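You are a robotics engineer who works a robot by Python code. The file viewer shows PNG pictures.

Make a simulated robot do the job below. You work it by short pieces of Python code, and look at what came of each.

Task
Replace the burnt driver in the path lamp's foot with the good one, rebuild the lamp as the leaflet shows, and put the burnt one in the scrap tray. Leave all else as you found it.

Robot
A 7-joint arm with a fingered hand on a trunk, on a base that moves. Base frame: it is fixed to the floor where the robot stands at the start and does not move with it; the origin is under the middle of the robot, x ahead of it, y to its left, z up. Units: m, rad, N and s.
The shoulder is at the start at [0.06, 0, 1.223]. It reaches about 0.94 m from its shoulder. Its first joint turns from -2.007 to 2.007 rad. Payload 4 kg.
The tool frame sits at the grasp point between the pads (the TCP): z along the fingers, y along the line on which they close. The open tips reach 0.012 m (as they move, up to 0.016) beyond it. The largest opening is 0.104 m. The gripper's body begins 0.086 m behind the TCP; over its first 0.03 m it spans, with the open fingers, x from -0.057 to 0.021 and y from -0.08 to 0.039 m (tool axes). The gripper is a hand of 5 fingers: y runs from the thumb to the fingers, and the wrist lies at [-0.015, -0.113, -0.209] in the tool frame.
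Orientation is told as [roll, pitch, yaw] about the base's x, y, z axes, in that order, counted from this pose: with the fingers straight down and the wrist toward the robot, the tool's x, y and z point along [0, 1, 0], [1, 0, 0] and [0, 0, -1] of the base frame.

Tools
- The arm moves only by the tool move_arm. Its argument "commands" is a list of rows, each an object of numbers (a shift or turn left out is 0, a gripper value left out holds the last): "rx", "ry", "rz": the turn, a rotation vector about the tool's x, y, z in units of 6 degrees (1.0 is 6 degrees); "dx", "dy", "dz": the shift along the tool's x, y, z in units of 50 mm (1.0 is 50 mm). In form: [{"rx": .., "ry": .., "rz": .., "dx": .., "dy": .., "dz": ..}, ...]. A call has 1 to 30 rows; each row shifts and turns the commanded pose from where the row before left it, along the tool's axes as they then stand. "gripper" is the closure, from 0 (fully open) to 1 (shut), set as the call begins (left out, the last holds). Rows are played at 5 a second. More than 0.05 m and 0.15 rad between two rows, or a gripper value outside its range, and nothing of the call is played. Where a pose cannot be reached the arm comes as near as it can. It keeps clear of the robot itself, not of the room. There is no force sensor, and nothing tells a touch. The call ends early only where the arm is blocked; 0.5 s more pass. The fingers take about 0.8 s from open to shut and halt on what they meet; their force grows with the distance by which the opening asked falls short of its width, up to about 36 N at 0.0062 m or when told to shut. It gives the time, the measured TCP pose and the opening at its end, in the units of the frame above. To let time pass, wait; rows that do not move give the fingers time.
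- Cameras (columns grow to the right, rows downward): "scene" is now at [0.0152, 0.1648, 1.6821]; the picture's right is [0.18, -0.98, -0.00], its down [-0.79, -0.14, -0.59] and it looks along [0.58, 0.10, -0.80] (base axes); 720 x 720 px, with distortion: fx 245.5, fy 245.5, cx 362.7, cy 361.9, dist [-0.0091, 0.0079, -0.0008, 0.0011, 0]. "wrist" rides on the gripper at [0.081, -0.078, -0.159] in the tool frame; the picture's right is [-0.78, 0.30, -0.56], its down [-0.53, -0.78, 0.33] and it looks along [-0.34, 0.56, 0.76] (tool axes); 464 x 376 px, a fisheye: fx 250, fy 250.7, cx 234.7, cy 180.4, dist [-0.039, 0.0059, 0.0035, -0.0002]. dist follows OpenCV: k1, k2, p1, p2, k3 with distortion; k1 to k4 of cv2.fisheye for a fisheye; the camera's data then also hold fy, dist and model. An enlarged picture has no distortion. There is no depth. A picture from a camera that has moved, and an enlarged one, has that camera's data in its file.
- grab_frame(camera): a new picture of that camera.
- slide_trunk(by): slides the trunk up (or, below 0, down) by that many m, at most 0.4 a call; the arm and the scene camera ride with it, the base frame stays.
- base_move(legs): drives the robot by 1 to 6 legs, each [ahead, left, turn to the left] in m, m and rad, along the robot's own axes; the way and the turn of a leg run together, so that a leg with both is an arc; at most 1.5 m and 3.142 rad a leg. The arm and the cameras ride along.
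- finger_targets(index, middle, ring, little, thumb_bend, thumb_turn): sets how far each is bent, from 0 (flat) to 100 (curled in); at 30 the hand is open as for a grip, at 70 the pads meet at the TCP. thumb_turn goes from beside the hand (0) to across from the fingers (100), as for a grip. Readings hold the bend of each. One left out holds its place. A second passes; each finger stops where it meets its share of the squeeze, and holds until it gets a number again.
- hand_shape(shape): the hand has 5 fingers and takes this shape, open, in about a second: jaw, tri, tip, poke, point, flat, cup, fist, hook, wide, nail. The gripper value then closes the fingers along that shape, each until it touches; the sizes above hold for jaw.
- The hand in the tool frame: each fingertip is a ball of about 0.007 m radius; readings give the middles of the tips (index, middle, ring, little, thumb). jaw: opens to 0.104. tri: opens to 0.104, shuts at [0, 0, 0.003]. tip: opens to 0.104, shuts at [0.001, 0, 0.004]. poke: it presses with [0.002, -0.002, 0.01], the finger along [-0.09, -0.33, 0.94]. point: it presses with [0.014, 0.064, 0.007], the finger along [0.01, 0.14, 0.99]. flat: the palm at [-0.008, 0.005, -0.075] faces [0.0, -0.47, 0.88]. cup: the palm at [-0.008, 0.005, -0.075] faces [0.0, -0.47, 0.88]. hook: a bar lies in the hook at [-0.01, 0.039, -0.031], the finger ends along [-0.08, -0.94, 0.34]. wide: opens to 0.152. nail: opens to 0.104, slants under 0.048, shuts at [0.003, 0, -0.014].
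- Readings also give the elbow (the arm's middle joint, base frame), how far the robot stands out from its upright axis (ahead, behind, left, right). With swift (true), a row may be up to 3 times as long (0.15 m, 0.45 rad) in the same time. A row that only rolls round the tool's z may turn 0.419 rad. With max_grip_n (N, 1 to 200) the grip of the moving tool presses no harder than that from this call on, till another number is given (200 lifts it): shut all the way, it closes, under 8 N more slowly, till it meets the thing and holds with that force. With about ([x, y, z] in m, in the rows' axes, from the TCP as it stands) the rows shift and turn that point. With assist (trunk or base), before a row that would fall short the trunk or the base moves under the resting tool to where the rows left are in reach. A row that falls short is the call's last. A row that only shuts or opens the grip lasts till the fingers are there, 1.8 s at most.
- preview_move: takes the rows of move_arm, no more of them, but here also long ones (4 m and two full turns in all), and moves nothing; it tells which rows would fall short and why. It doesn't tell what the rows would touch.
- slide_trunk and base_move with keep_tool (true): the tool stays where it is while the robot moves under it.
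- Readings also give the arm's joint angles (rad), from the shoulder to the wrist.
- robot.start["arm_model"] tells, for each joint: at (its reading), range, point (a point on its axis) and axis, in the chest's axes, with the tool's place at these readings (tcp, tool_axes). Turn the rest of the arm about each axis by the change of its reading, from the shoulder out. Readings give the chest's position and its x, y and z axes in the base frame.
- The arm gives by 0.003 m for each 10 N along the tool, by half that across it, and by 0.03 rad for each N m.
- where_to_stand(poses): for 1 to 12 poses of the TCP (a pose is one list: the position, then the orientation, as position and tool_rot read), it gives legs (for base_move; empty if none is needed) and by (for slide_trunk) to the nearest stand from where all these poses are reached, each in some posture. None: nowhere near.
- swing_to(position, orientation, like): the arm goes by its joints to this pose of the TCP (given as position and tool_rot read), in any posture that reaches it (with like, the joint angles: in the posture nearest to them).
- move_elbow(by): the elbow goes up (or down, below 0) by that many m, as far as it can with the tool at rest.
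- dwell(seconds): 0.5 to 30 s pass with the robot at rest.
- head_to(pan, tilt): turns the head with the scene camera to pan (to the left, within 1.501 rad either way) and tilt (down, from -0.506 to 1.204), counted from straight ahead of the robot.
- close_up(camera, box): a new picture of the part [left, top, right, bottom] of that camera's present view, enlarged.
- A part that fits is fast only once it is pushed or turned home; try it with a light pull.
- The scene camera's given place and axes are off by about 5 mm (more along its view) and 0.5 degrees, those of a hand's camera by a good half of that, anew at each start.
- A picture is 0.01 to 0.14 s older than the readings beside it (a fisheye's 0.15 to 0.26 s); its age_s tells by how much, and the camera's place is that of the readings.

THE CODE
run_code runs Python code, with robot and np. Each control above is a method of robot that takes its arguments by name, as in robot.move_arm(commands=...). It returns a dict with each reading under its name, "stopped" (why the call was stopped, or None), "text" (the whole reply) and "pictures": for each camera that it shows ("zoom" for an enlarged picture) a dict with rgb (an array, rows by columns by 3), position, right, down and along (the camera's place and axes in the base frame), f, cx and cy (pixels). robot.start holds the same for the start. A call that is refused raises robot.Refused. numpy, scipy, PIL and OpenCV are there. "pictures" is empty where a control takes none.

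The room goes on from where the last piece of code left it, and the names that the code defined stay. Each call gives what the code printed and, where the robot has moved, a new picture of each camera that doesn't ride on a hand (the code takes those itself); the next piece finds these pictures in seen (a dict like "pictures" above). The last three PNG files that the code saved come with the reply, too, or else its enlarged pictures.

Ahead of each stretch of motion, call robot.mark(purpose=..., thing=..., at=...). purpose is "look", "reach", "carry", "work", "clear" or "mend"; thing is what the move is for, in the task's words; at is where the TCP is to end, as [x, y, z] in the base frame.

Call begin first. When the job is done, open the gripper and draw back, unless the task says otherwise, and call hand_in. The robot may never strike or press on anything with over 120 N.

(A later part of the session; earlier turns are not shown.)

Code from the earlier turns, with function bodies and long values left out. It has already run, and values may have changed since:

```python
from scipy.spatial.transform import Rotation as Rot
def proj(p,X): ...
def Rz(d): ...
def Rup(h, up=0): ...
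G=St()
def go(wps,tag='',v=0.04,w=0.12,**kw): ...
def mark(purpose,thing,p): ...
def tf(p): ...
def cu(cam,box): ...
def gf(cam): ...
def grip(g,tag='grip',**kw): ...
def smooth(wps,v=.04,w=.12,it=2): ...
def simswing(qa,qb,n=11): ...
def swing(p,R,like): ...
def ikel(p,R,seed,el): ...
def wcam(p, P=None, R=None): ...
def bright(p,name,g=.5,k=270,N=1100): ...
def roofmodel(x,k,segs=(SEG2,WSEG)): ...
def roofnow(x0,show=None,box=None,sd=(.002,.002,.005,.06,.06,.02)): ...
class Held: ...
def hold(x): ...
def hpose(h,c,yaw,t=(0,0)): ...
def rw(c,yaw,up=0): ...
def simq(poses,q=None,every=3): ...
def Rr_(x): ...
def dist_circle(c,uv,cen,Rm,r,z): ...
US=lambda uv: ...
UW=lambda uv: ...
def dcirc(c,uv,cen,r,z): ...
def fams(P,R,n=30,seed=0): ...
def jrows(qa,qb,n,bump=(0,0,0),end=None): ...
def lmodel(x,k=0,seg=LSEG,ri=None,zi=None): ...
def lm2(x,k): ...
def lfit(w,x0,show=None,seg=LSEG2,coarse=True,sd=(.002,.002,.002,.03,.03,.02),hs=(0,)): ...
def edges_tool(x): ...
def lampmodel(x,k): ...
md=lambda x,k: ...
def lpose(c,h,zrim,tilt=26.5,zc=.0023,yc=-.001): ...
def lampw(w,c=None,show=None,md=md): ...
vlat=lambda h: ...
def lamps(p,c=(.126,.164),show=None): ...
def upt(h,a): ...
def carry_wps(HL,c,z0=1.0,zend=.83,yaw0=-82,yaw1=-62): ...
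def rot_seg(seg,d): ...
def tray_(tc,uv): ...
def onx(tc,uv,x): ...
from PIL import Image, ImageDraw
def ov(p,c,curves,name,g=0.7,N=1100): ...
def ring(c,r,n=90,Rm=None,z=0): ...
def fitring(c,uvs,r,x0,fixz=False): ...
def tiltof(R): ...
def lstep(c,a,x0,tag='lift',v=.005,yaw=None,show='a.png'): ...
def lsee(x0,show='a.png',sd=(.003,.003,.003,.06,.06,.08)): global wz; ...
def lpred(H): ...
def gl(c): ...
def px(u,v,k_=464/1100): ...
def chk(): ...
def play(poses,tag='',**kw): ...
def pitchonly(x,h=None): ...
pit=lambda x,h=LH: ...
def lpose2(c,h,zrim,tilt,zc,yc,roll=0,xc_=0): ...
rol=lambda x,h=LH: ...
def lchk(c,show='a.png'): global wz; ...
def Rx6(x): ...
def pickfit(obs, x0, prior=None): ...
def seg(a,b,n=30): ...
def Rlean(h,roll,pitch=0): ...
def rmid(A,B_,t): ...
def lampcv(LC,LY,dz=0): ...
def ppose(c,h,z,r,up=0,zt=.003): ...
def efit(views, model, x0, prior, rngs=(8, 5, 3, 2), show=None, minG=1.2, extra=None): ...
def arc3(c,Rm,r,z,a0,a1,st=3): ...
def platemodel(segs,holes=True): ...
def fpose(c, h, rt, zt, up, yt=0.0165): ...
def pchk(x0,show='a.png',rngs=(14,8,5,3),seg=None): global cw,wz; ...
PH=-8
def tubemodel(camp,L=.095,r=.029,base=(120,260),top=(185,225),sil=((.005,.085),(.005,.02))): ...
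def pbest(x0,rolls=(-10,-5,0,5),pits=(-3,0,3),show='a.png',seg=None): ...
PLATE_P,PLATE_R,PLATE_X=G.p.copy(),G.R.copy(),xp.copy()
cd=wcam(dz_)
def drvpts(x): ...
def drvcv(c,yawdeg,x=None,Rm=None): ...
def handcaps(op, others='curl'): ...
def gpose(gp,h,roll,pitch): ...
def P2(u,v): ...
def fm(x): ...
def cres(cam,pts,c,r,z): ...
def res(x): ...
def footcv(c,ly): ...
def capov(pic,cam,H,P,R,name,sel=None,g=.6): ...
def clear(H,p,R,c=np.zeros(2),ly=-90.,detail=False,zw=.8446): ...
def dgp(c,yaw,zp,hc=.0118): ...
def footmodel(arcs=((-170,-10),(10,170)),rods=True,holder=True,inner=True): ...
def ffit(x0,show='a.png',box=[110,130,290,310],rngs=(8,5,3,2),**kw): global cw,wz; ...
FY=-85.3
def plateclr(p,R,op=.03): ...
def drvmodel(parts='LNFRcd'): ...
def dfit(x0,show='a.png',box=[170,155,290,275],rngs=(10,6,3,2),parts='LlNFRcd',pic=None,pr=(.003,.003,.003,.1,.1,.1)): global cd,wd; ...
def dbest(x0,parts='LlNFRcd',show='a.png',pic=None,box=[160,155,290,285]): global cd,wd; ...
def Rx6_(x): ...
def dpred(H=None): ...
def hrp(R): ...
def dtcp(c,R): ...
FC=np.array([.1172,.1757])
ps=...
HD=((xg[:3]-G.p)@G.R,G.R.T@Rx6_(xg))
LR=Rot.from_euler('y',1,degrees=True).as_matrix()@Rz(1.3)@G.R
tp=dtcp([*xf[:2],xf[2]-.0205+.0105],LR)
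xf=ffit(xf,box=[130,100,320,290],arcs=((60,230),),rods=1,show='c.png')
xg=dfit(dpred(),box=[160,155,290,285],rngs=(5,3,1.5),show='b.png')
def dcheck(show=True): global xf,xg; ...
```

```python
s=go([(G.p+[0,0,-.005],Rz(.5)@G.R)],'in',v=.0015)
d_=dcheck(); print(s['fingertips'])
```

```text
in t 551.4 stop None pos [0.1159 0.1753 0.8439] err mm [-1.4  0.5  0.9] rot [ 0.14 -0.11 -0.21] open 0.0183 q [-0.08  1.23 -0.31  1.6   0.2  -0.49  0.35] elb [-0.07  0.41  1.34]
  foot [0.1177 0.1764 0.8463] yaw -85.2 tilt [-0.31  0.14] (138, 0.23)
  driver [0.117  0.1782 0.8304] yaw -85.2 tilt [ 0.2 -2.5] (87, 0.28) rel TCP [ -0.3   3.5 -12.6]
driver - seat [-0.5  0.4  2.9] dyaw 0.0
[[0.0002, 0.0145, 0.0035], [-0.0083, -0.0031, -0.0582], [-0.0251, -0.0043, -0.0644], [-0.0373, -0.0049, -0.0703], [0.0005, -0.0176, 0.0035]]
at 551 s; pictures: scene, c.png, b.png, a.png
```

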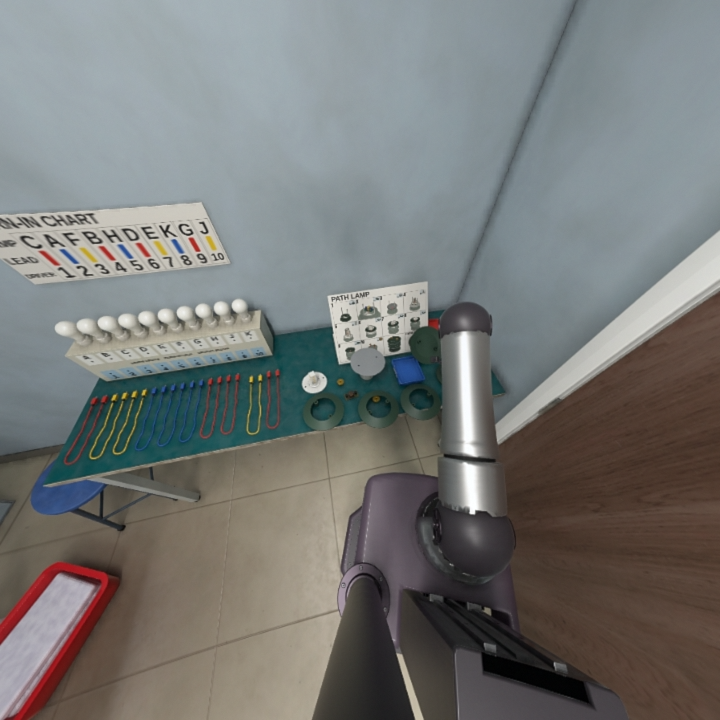

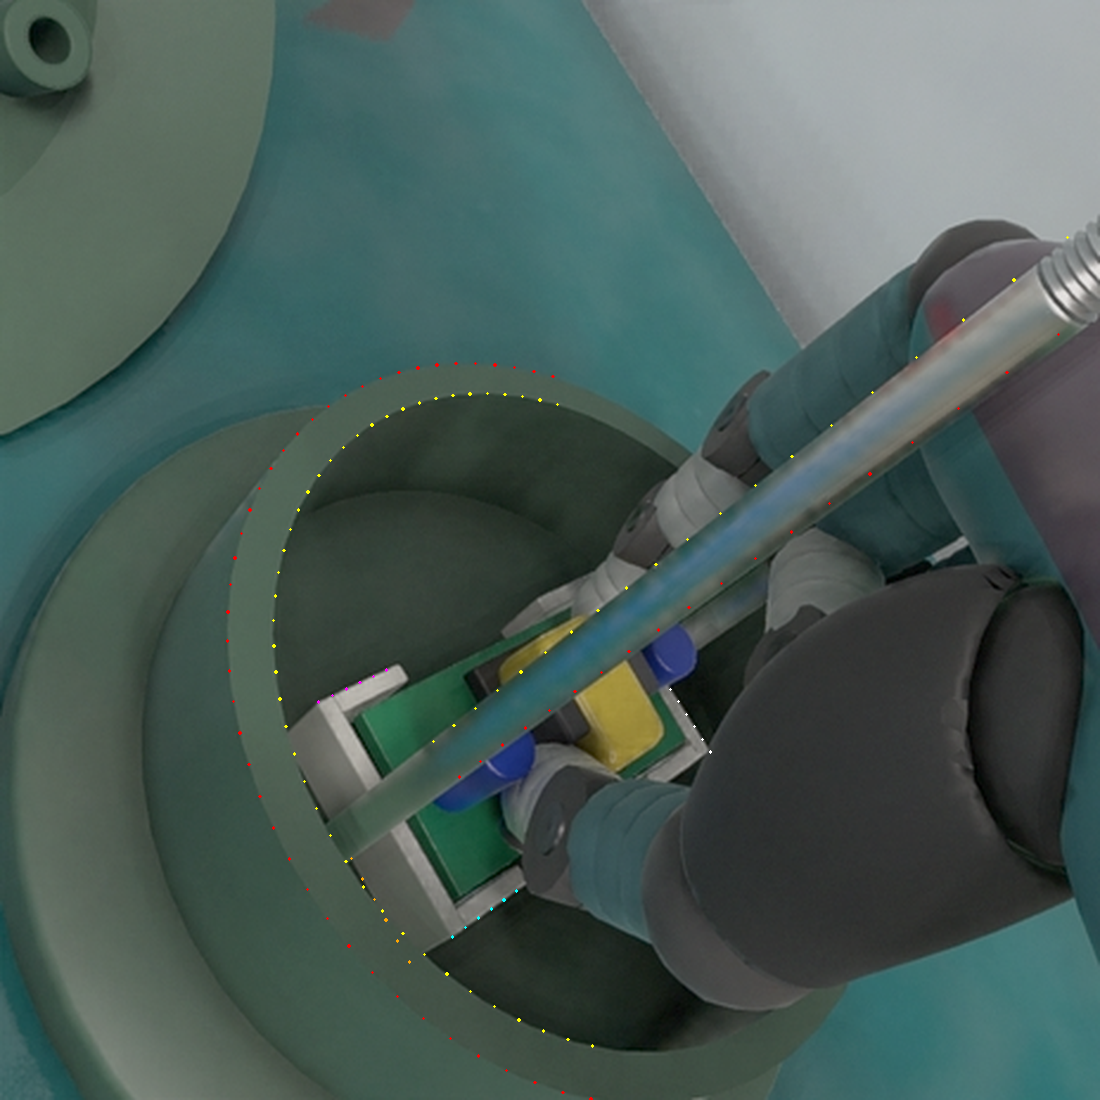

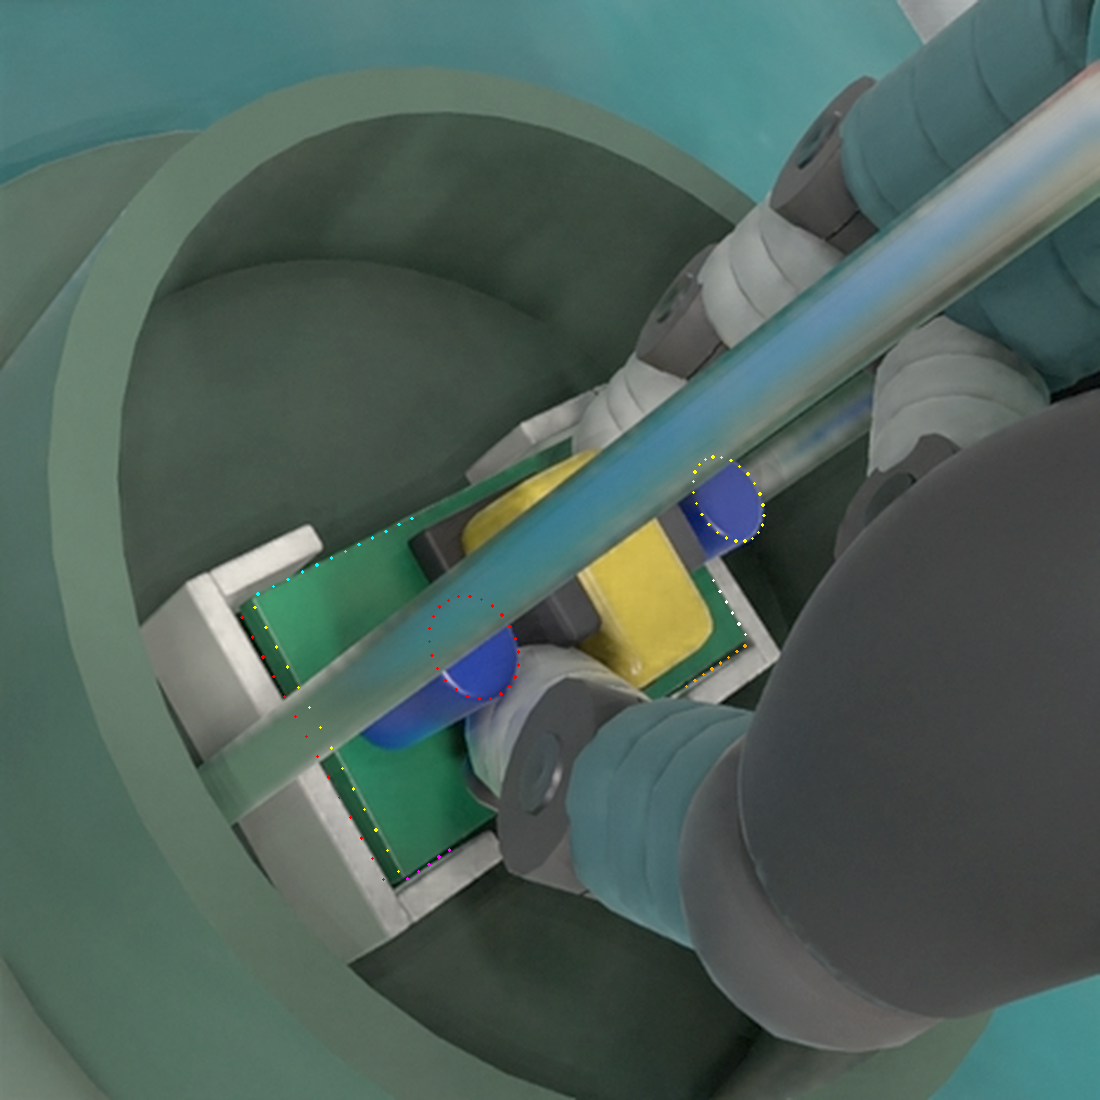

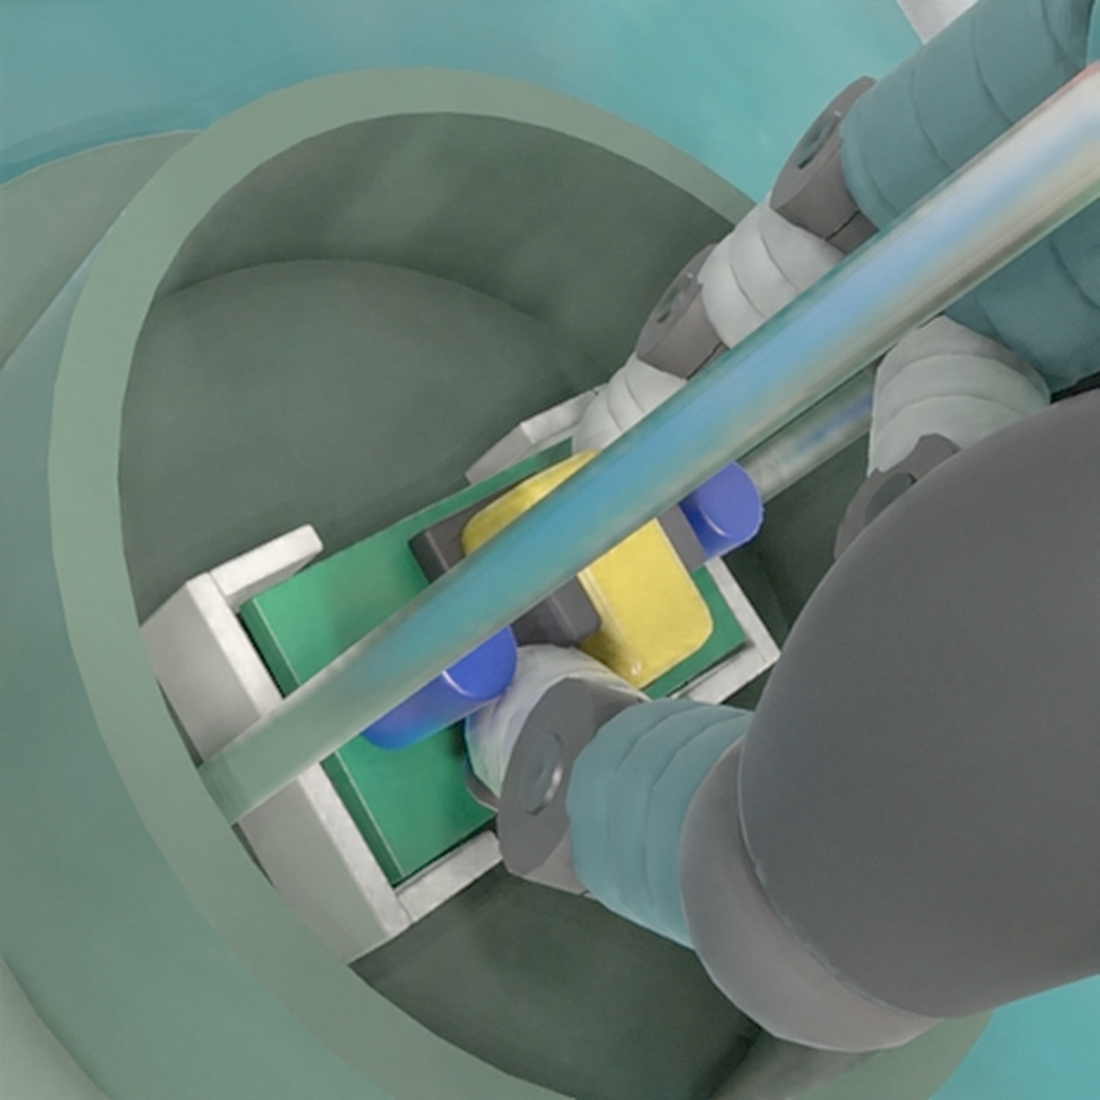

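```python
mark('work','good driver',G.p+[0,0,-.005])
s=go([(G.p+[.0004,-.0002,-.005],G.R)],'press',v=.0015)
d_=dcheck(); print(s['fingertips'])
```

```text
press t 552.7 stop None pos [0.1172 0.1753 0.8415] err mm [-0.5  0.8  3.5] rot [ 0.05 -0.18 -0.21] open 0.0184 q [-0.08  1.24 -0.31  1.6   0.21 -0.49  0.35] elb [-0.07  0.41  1.34]
  foot [0.1181 0.1763 0.8441] yaw -85.2 tilt [-0.32  0.21] (140, 0.21)
  driver [0.1171 0.1795 0.8273] yaw -85.1 tilt [ 0.6 -1. ] (83, 0.31) rel TCP [ -0.6   5.  -10.7]
driver - seat [-0.8  1.8  2.1] dyaw 0.1
[[0.0001, 0.0153, 0.0038], [-0.0083, -0.0031, -0.0582], [-0.0251, -0.0043, -0.0644], [-0.0373, -0.0049, -0.0703], [-0.0002, -0.017, 0.002]]
at 553 s; pictures: scene, c.png, b.png, a.png
```

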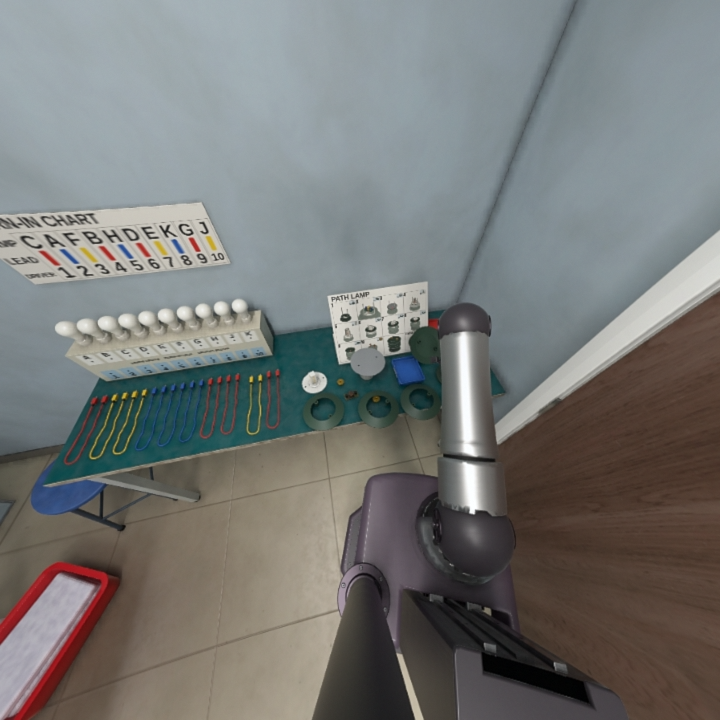

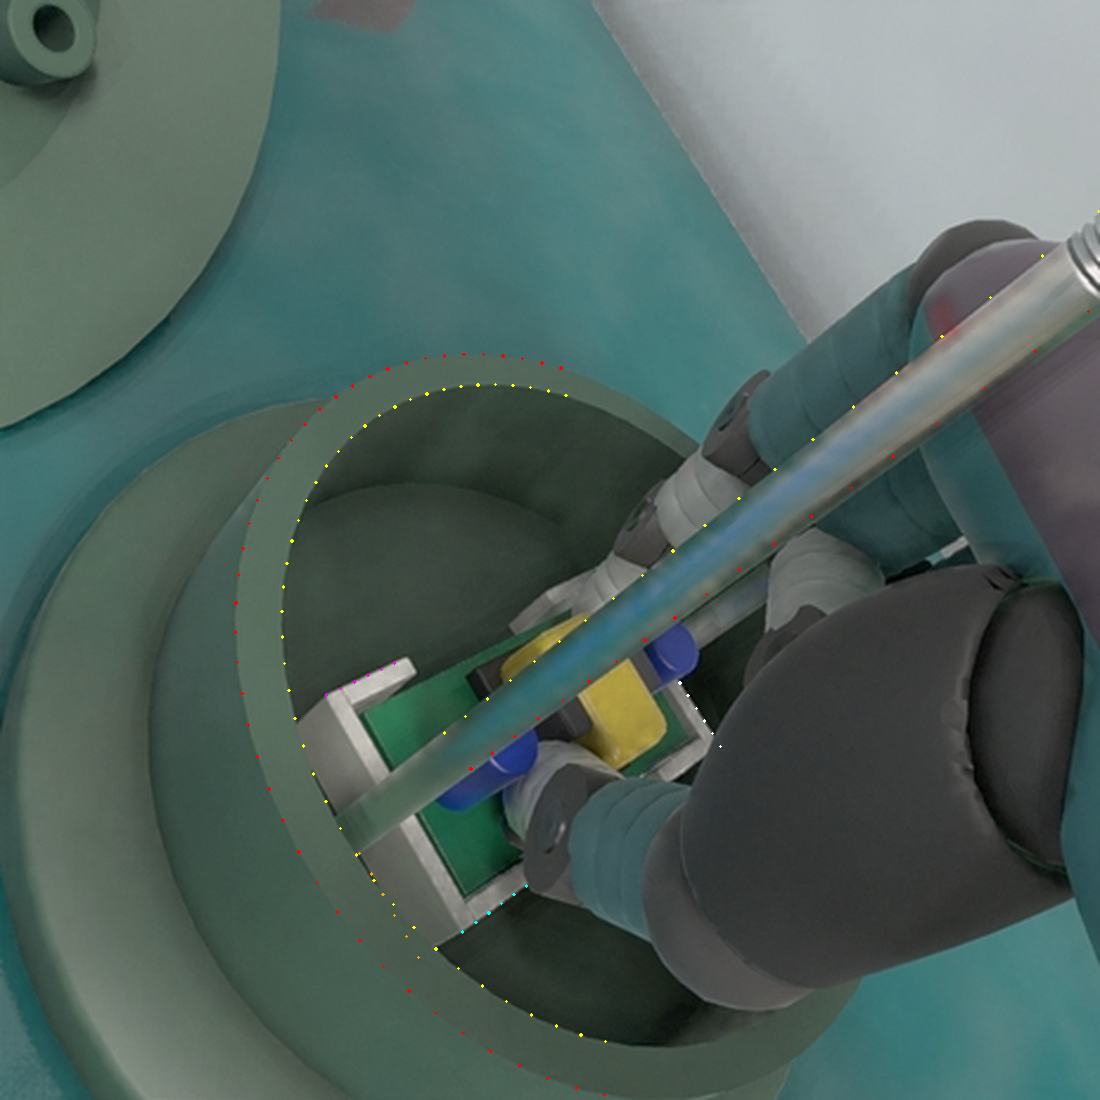

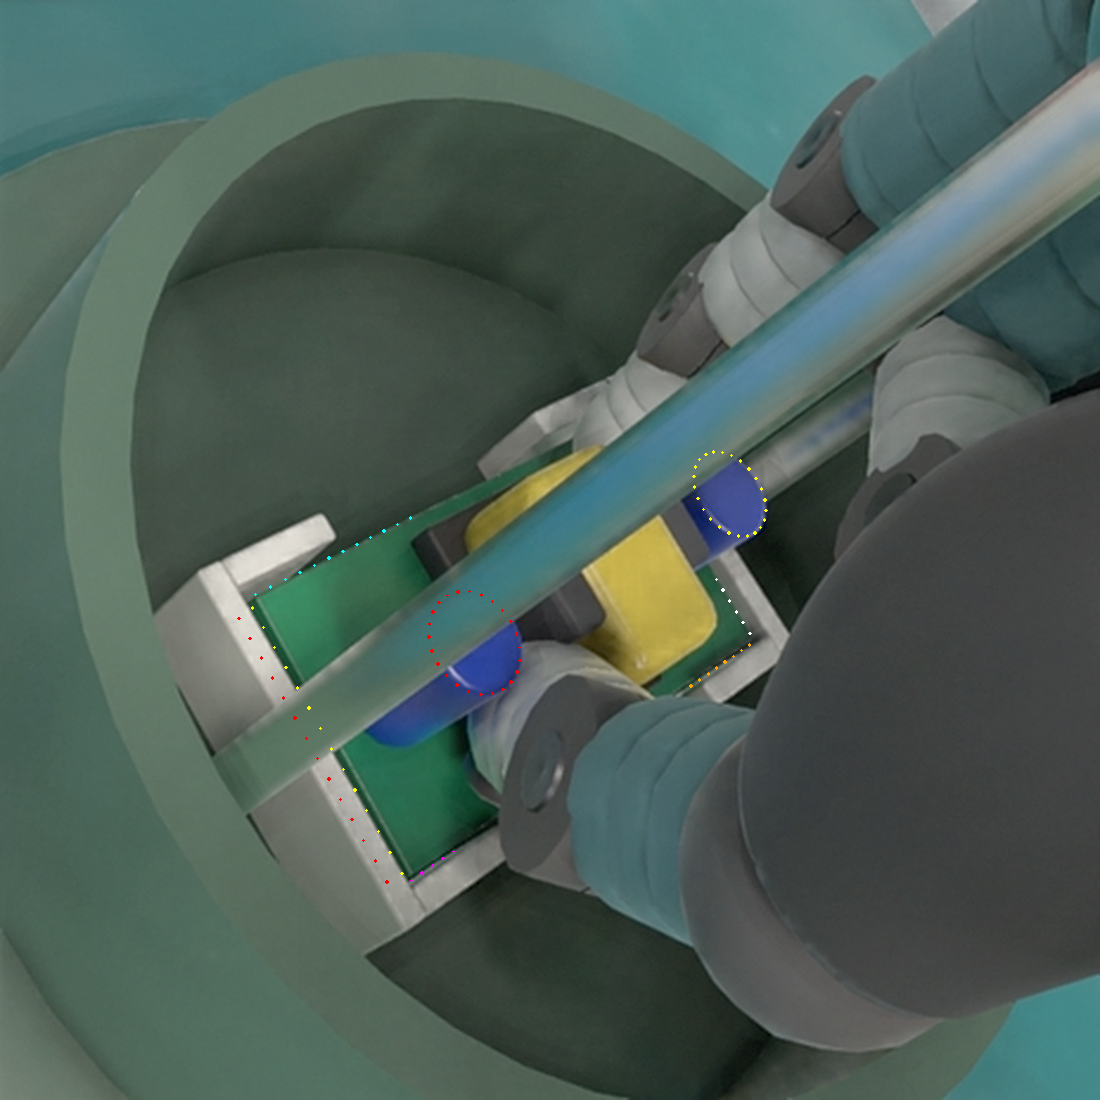

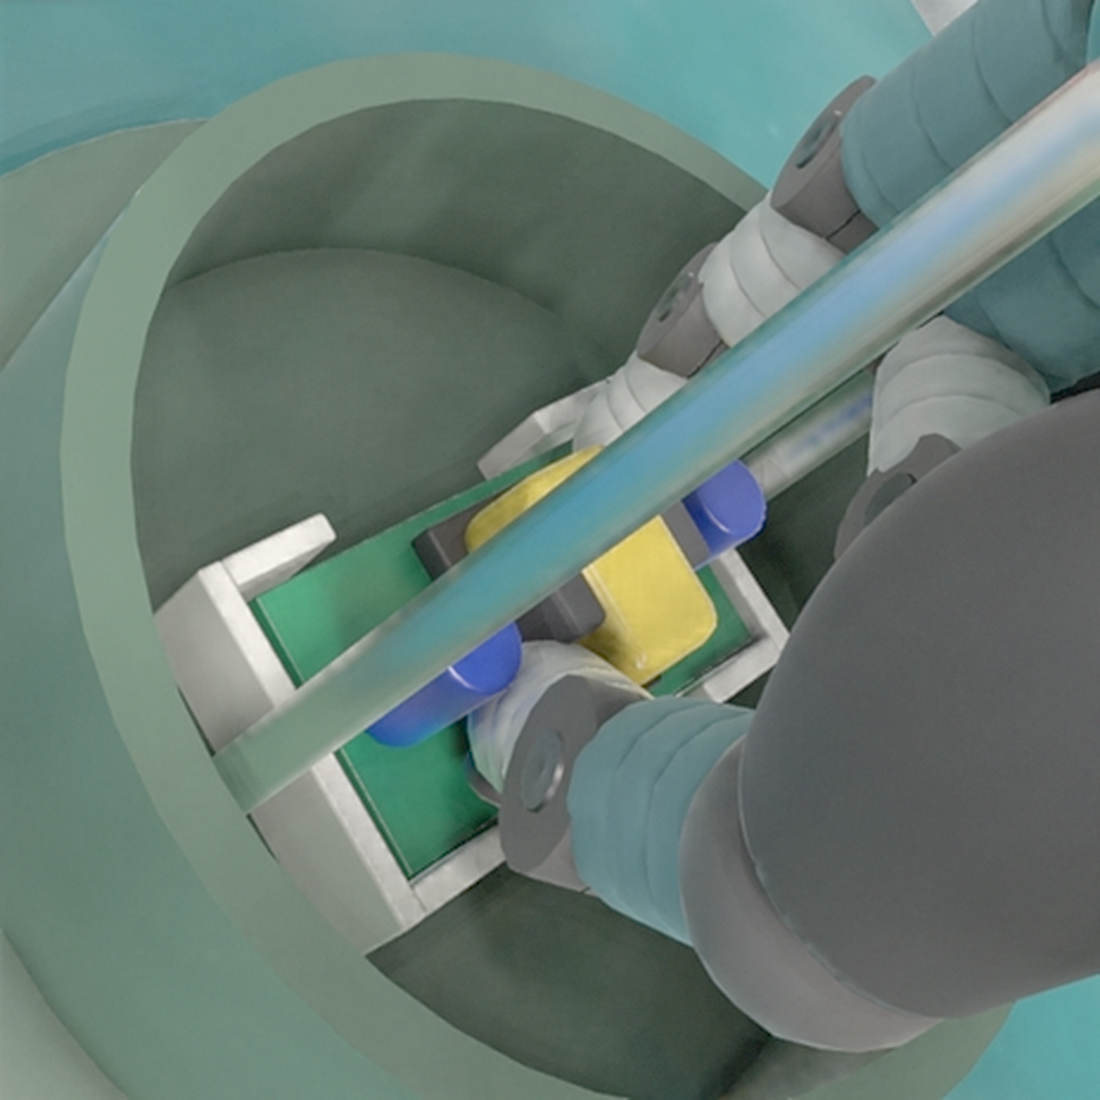

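```python
mark('clear','good driver',np.r_[G.p[:2],1.02])
s=go([(G.p+[0,0,.003],G.R)],'ease',gripper=.72)
s=grip(.72)
bright(cu('wrist',[160,155,290,285]),'c.png',g=.55)
p0=G.p.copy()
s=go([(p0+[0,.0005,.02],G.R,.007),(np.r_[p0[:2]+[0,.0005],.93],G.R,.014),(np.r_[p0[:2],1.0],G.R,.03)],'up')
gw=cu('wrist',[125,215,205,295]); bright(gw,'a.png',g=.55)
gs=cu('scene',[432,348,476,392]); bright(gs,'b.png',g=.55)
```

```text
ease t 553.5 stop None pos [0.1172 0.1757 0.8419] err mm [-0.4  1.1  0.9] rot [ 0.14 -0.11 -0.21] open 0.0263 q [-0.08  1.24 -0.31  1.6   0.21 -0.49  0.35] elb [-0.07  0.41  1.34]
grip t 554.1 stop None pos [0.1179 0.1746 0.8422] err mm [0.2 0.1 1.2] rot [ 0.14 -0.11 -0.21] open 0.0271 q [-0.08  1.24 -0.31  1.6   0.2  -0.49  0.35] elb [-0.07  0.41  1.34]
   tips [[0.0005, 0.02, 0.0038], [-0.0083, -0.0031, -0.0582], [-0.0251, -0.0043, -0.0644], [-0.0373, -0.0049, -0.0703], [0.0005, -0.0221, 0.0026]] [59.0, 100.0, 100.0, 100.0, 58.0, 100.0]
up t 557.0 stop None pos [0.1169 0.1728 1.0015] err mm [-0.7 -1.8  1.5] rot [ 0.14 -0.11 -0.21] open 0.0263 q [-0.11  0.83 -0.36  1.76  0.14 -0.25  0.3 ] elb [-0.14  0.44  1.46]
at 557 s; pictures: scene, c.png, a.png, b.png
```

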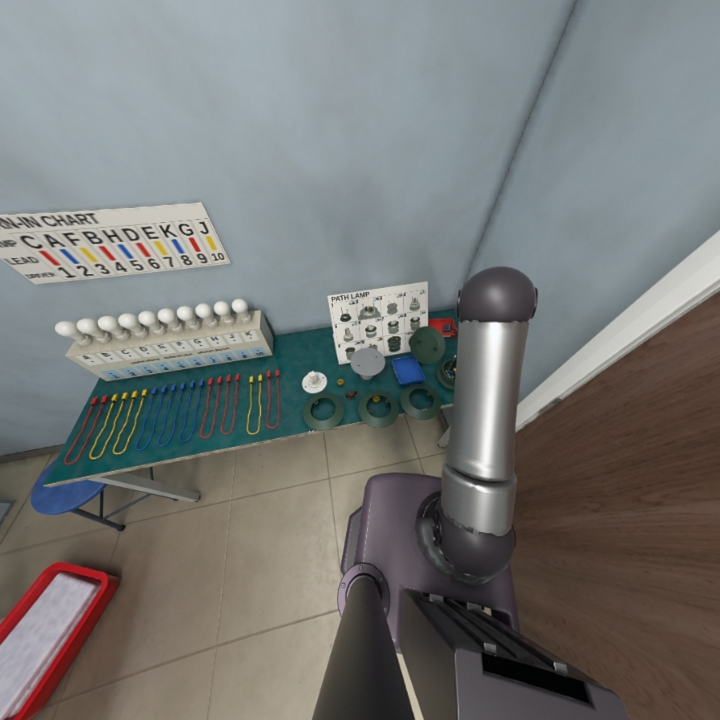

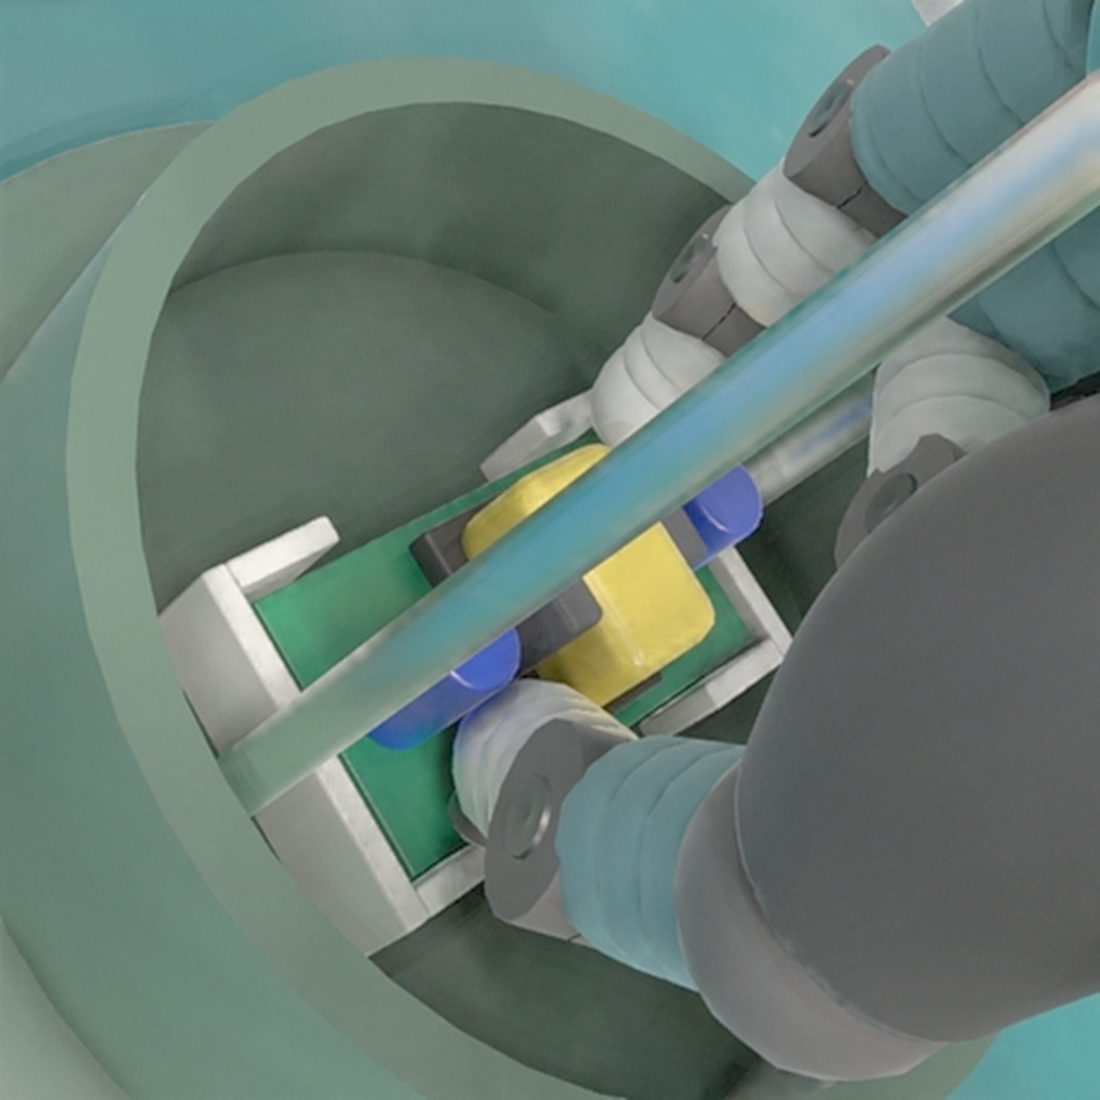

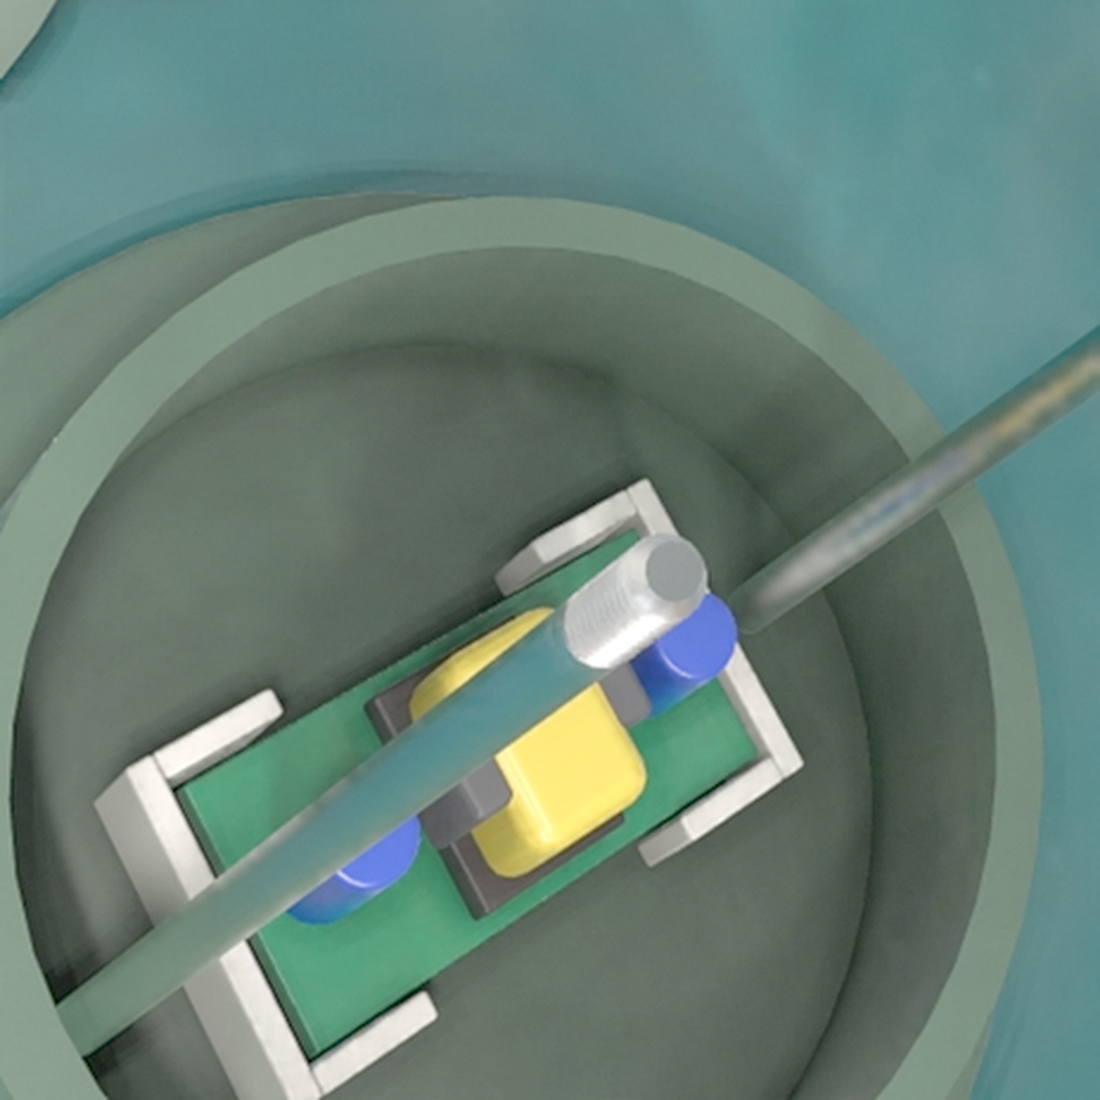

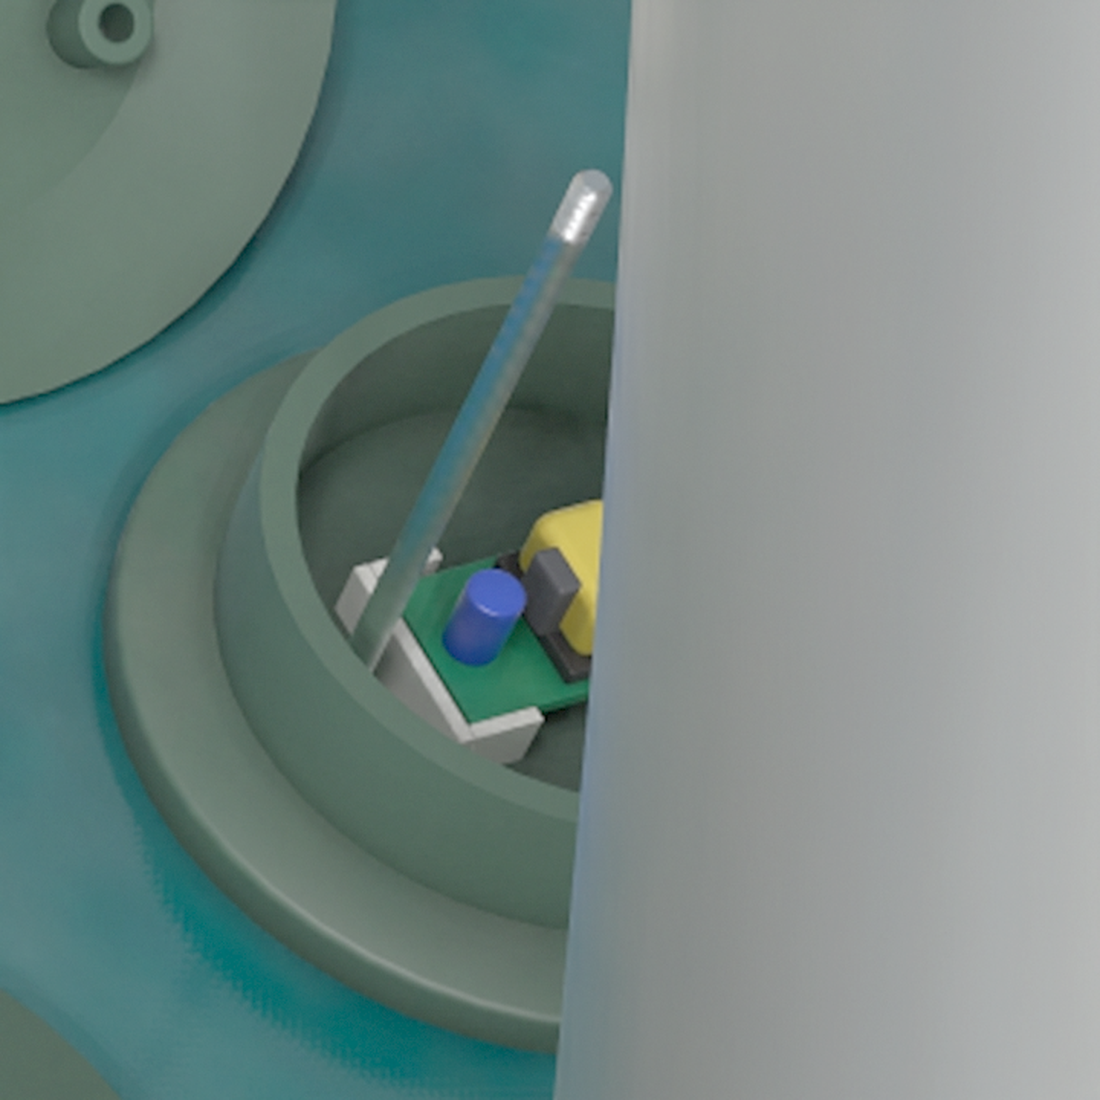

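```python
UP_P=np.array([.075,.49,1.05]); UP_R=Rup(-11,0)
qb,e,el_=ikel(UP_P,UP_R,[0.27,0.76,0.83,2.35,0.61,-0.94,2.42],np.array([-.18,.36,1.46])); print(np.round(qb,2),e,el_)
simswing(np.array(G.s['joint angles']),qb)
```

```text
[ 0.21  0.83  0.79  2.35  0.56 -1.02  2.46] 6.915445216699541e-06 [-0.1713  0.3611  1.4583]
0.0 tcp [0.116 0.173 1.001] minY 0.112 minZ 0.982 maxX 0.152 wrist [0.03 0.24 1.13] elb [-0.14  0.44  1.46]
0.1 tcp [0.127 0.219 0.985] minY 0.149 minZ 0.968 maxX 0.149 wrist [0.03 0.27 1.11] elb [-0.14  0.43  1.46]
0.2 tcp [0.135 0.263 0.976] minY 0.191 minZ 0.965 maxX 0.154 wrist [0.02 0.3  1.1 ] elb [-0.14  0.42  1.46]
0.3 tcp [0.14  0.305 0.975] minY 0.237 minZ 0.963 maxX 0.155 wrist [0.02 0.34 1.09] elb [-0.15  0.41  1.46]
0.4 tcp [0.141 0.343 0.978] minY 0.27 minZ 0.961 maxX 0.154 wrist [0.01 0.37 1.08] elb [-0.15  0.41  1.46]
0.5 tcp [0.139 0.376 0.986] minY 0.302 minZ 0.957 maxX 0.149 wrist [-0.    0.4   1.08] elb [-0.15  0.4   1.46]
0.6 tcp [0.132 0.406 0.996] minY 0.336 minZ 0.952 maxX 0.144 wrist [-0.01  0.43  1.08] elb [-0.16  0.39  1.46]
0.7 tcp [0.123 0.432 1.009] minY 0.367 minZ 0.955 maxX 0.136 wrist [-0.02  0.46  1.09] elb [-0.16  0.38  1.46]
0.8 tcp [0.11  0.455 1.022] minY 0.38 minZ 0.966 maxX 0.123 wrist [-0.04  0.49  1.1 ] elb [-0.16  0.38  1.46]
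0.9 tcp [0.093 0.474 1.036] minY 0.399 minZ 0.983 maxX 0.106 wrist [-0.06  0.51  1.11] elb [-0.17  0.37  1.46]
1.0 tcp [0.075 0.49  1.05 ] minY 0.42 minZ 1.0 maxX 0.086 wrist [-0.07  0.53  1.12] elb [-0.17  0.36  1.46]
at 557 s; pictures: none, as the robot has not moved
```

```python
mark('reach','grey plate',PLATE_P)
s=go([(np.array([.112,.20,1.02]),G.R),(np.array([.105,.30,1.035]),Rz(8)@G.R)],'left',v=.045)
simswing(np.array(G.s['joint angles']),qb,6)
s=swing(UP_P,UP_R,qb)
s=robot.hand_shape(shape='tri'); G.s=s
wf=gf('wrist'); print(proj(wcam(wf),PLATE_X[:3]))
Image.fromarray(np.clip((wf['rgb']/255.)**.6*270,0,255).astype(np.uint8)).resize((1392,1128),Image.LANCZOS).save('b.png')
sz=cu('scene',[330,320,480,470]); bright(sz,'a.png',g=.6)
```

```text
left t 558.4 stop None pos [0.1051 0.3019 1.0363] err mm [0.1 1.9 1.3] rot [-0.01 -0.1  -0.33] open 0.0263 q [-0.44  0.65 -0.46  2.01  0.26 -0.3   0.23] elb [-0.18  0.52  1.5 ]
0.0 tcp [0.104 0.301 1.036] minY 0.237 minZ 1.016 maxX 0.141 wrist [0.01 0.35 1.17] elb [-0.18  0.52  1.5 ]
0.2 tcp [0.11  0.362 1.003] minY 0.283 minZ 0.991 maxX 0.133 wrist [-0.    0.39  1.13] elb [-0.17  0.49  1.49]
0.4 tcp [0.111 0.413 0.994] minY 0.341 minZ 0.978 maxX 0.126 wrist [-0.02  0.43  1.1 ] elb [-0.16  0.46  1.49]
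0.6 tcp [0.105 0.452 1.002] minY 0.376 minZ 0.964 maxX 0.115 wrist [-0.04  0.47  1.09] elb [-0.16  0.43  1.48]
0.8 tcp [0.093 0.476 1.023] minY 0.399 minZ 0.968 maxX 0.107 wrist [-0.06  0.51  1.1 ] elb [-0.16  0.39  1.47]
1.0 tcp [0.075 0.49  1.05 ] minY 0.42 minZ 1.0 maxX 0.086 wrist [-0.07  0.53  1.12] elb [-0.17  0.36  1.46]
swing t 561.5 stop None pos [0.0741 0.4892 1.0511] err mm [-0.9 -0.8  1.1] rot [ 0.06  0.15 -0.21] open 0.0263 q [ 0.22  0.84  0.81  2.35  0.56 -1.02  2.44] elb [-0.18  0.36  1.46]
[255.818  176.1447]
at 564 s; pictures: scene, b.png, a.png
```

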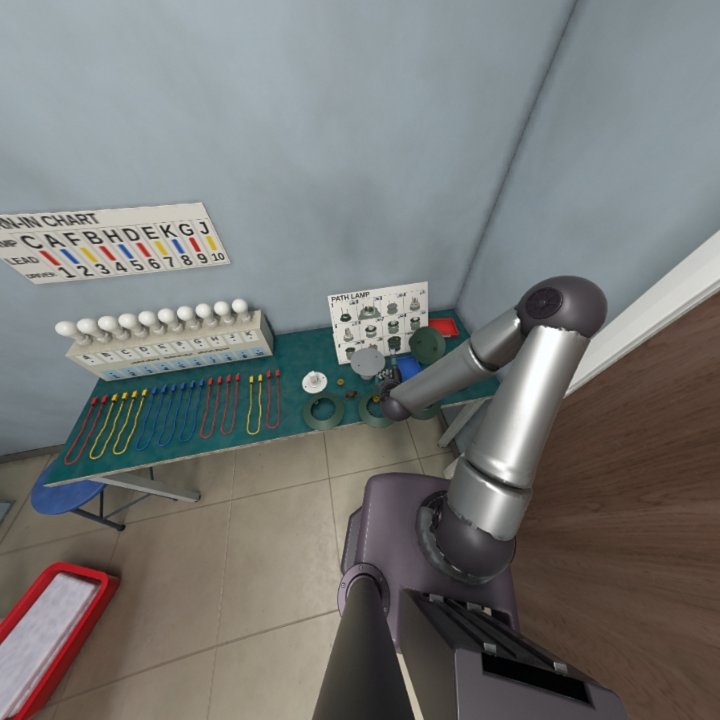

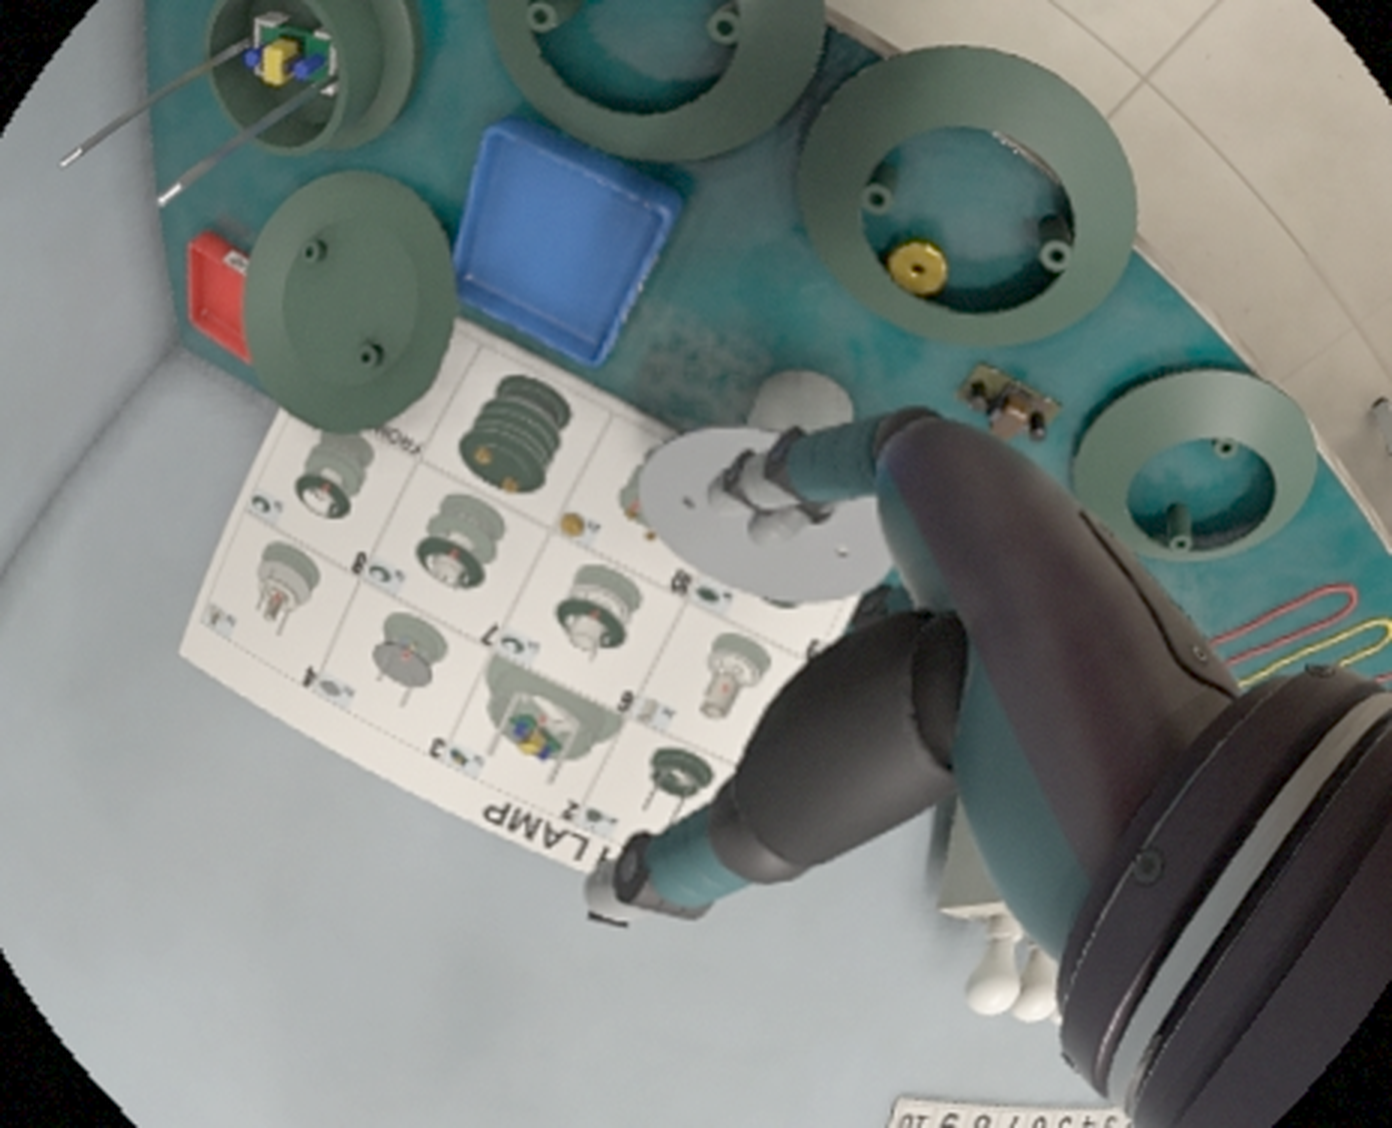

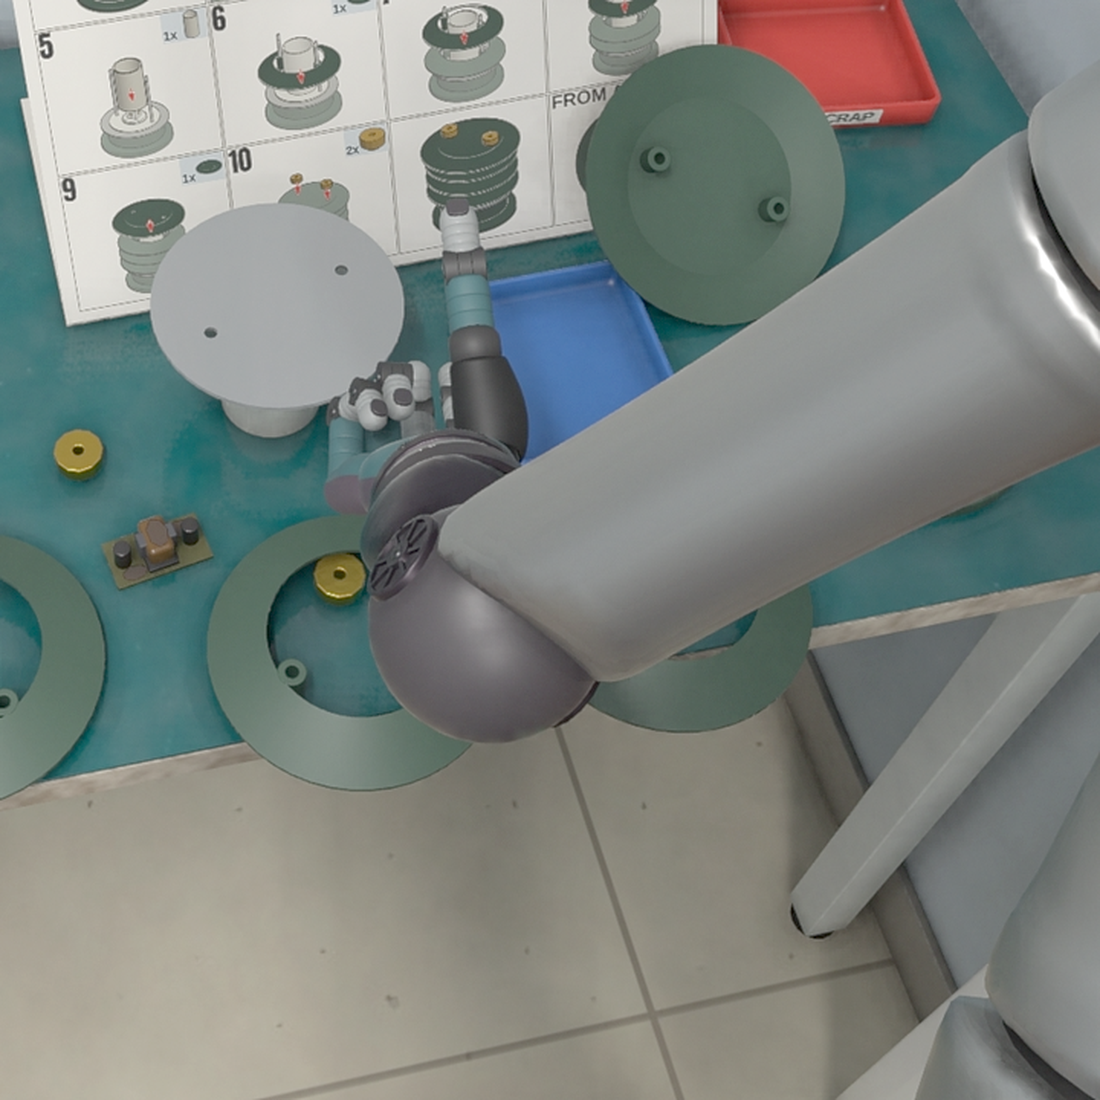

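```python
u_=np.array([np.cos(np.radians(PH)),np.sin(np.radians(PH)),0])
PP=PLATE_P+[0,0,-.0025]
ps=smooth([(np.array([.078,.535,.945]),PLATE_R),(PP-u_*.06+[0,0,.003],PLATE_R,.03),(PP-u_*.035,PLATE_R,.02)],v=.045,it=1)
s=play(ps,'approach',gripper=.78,max_grip_n=200)
xp=pchk(PLATE_X.copy(),'a.png'); print(s['fingertips'])
```

```text
approach t 568.4 stop None pos [0.1137 0.5485 0.9002] err mm [-0.5  1.1  1.5] rot [ 0.12 -0.05  0.04] open 0.0227 q [ 0.04  1.36  0.65  2.04  0.26 -1.12  2.54] elb [-0.07  0.37  1.3 ]
  plate [0.2039 0.5339 0.8963] pitch -0.2 roll 0.1 (82, 0.18) in tool [ 0.0014 -0.0005  0.0907] hand up -1.7
[[0.0091, 0.0178, 0.0038], [-0.0098, 0.0174, 0.0024], [-0.0252, -0.0069, -0.0554], [-0.0361, -0.0081, -0.0617], [-0.0002, -0.0188, 0.0029]]
at 568 s; pictures: scene, a.png
```

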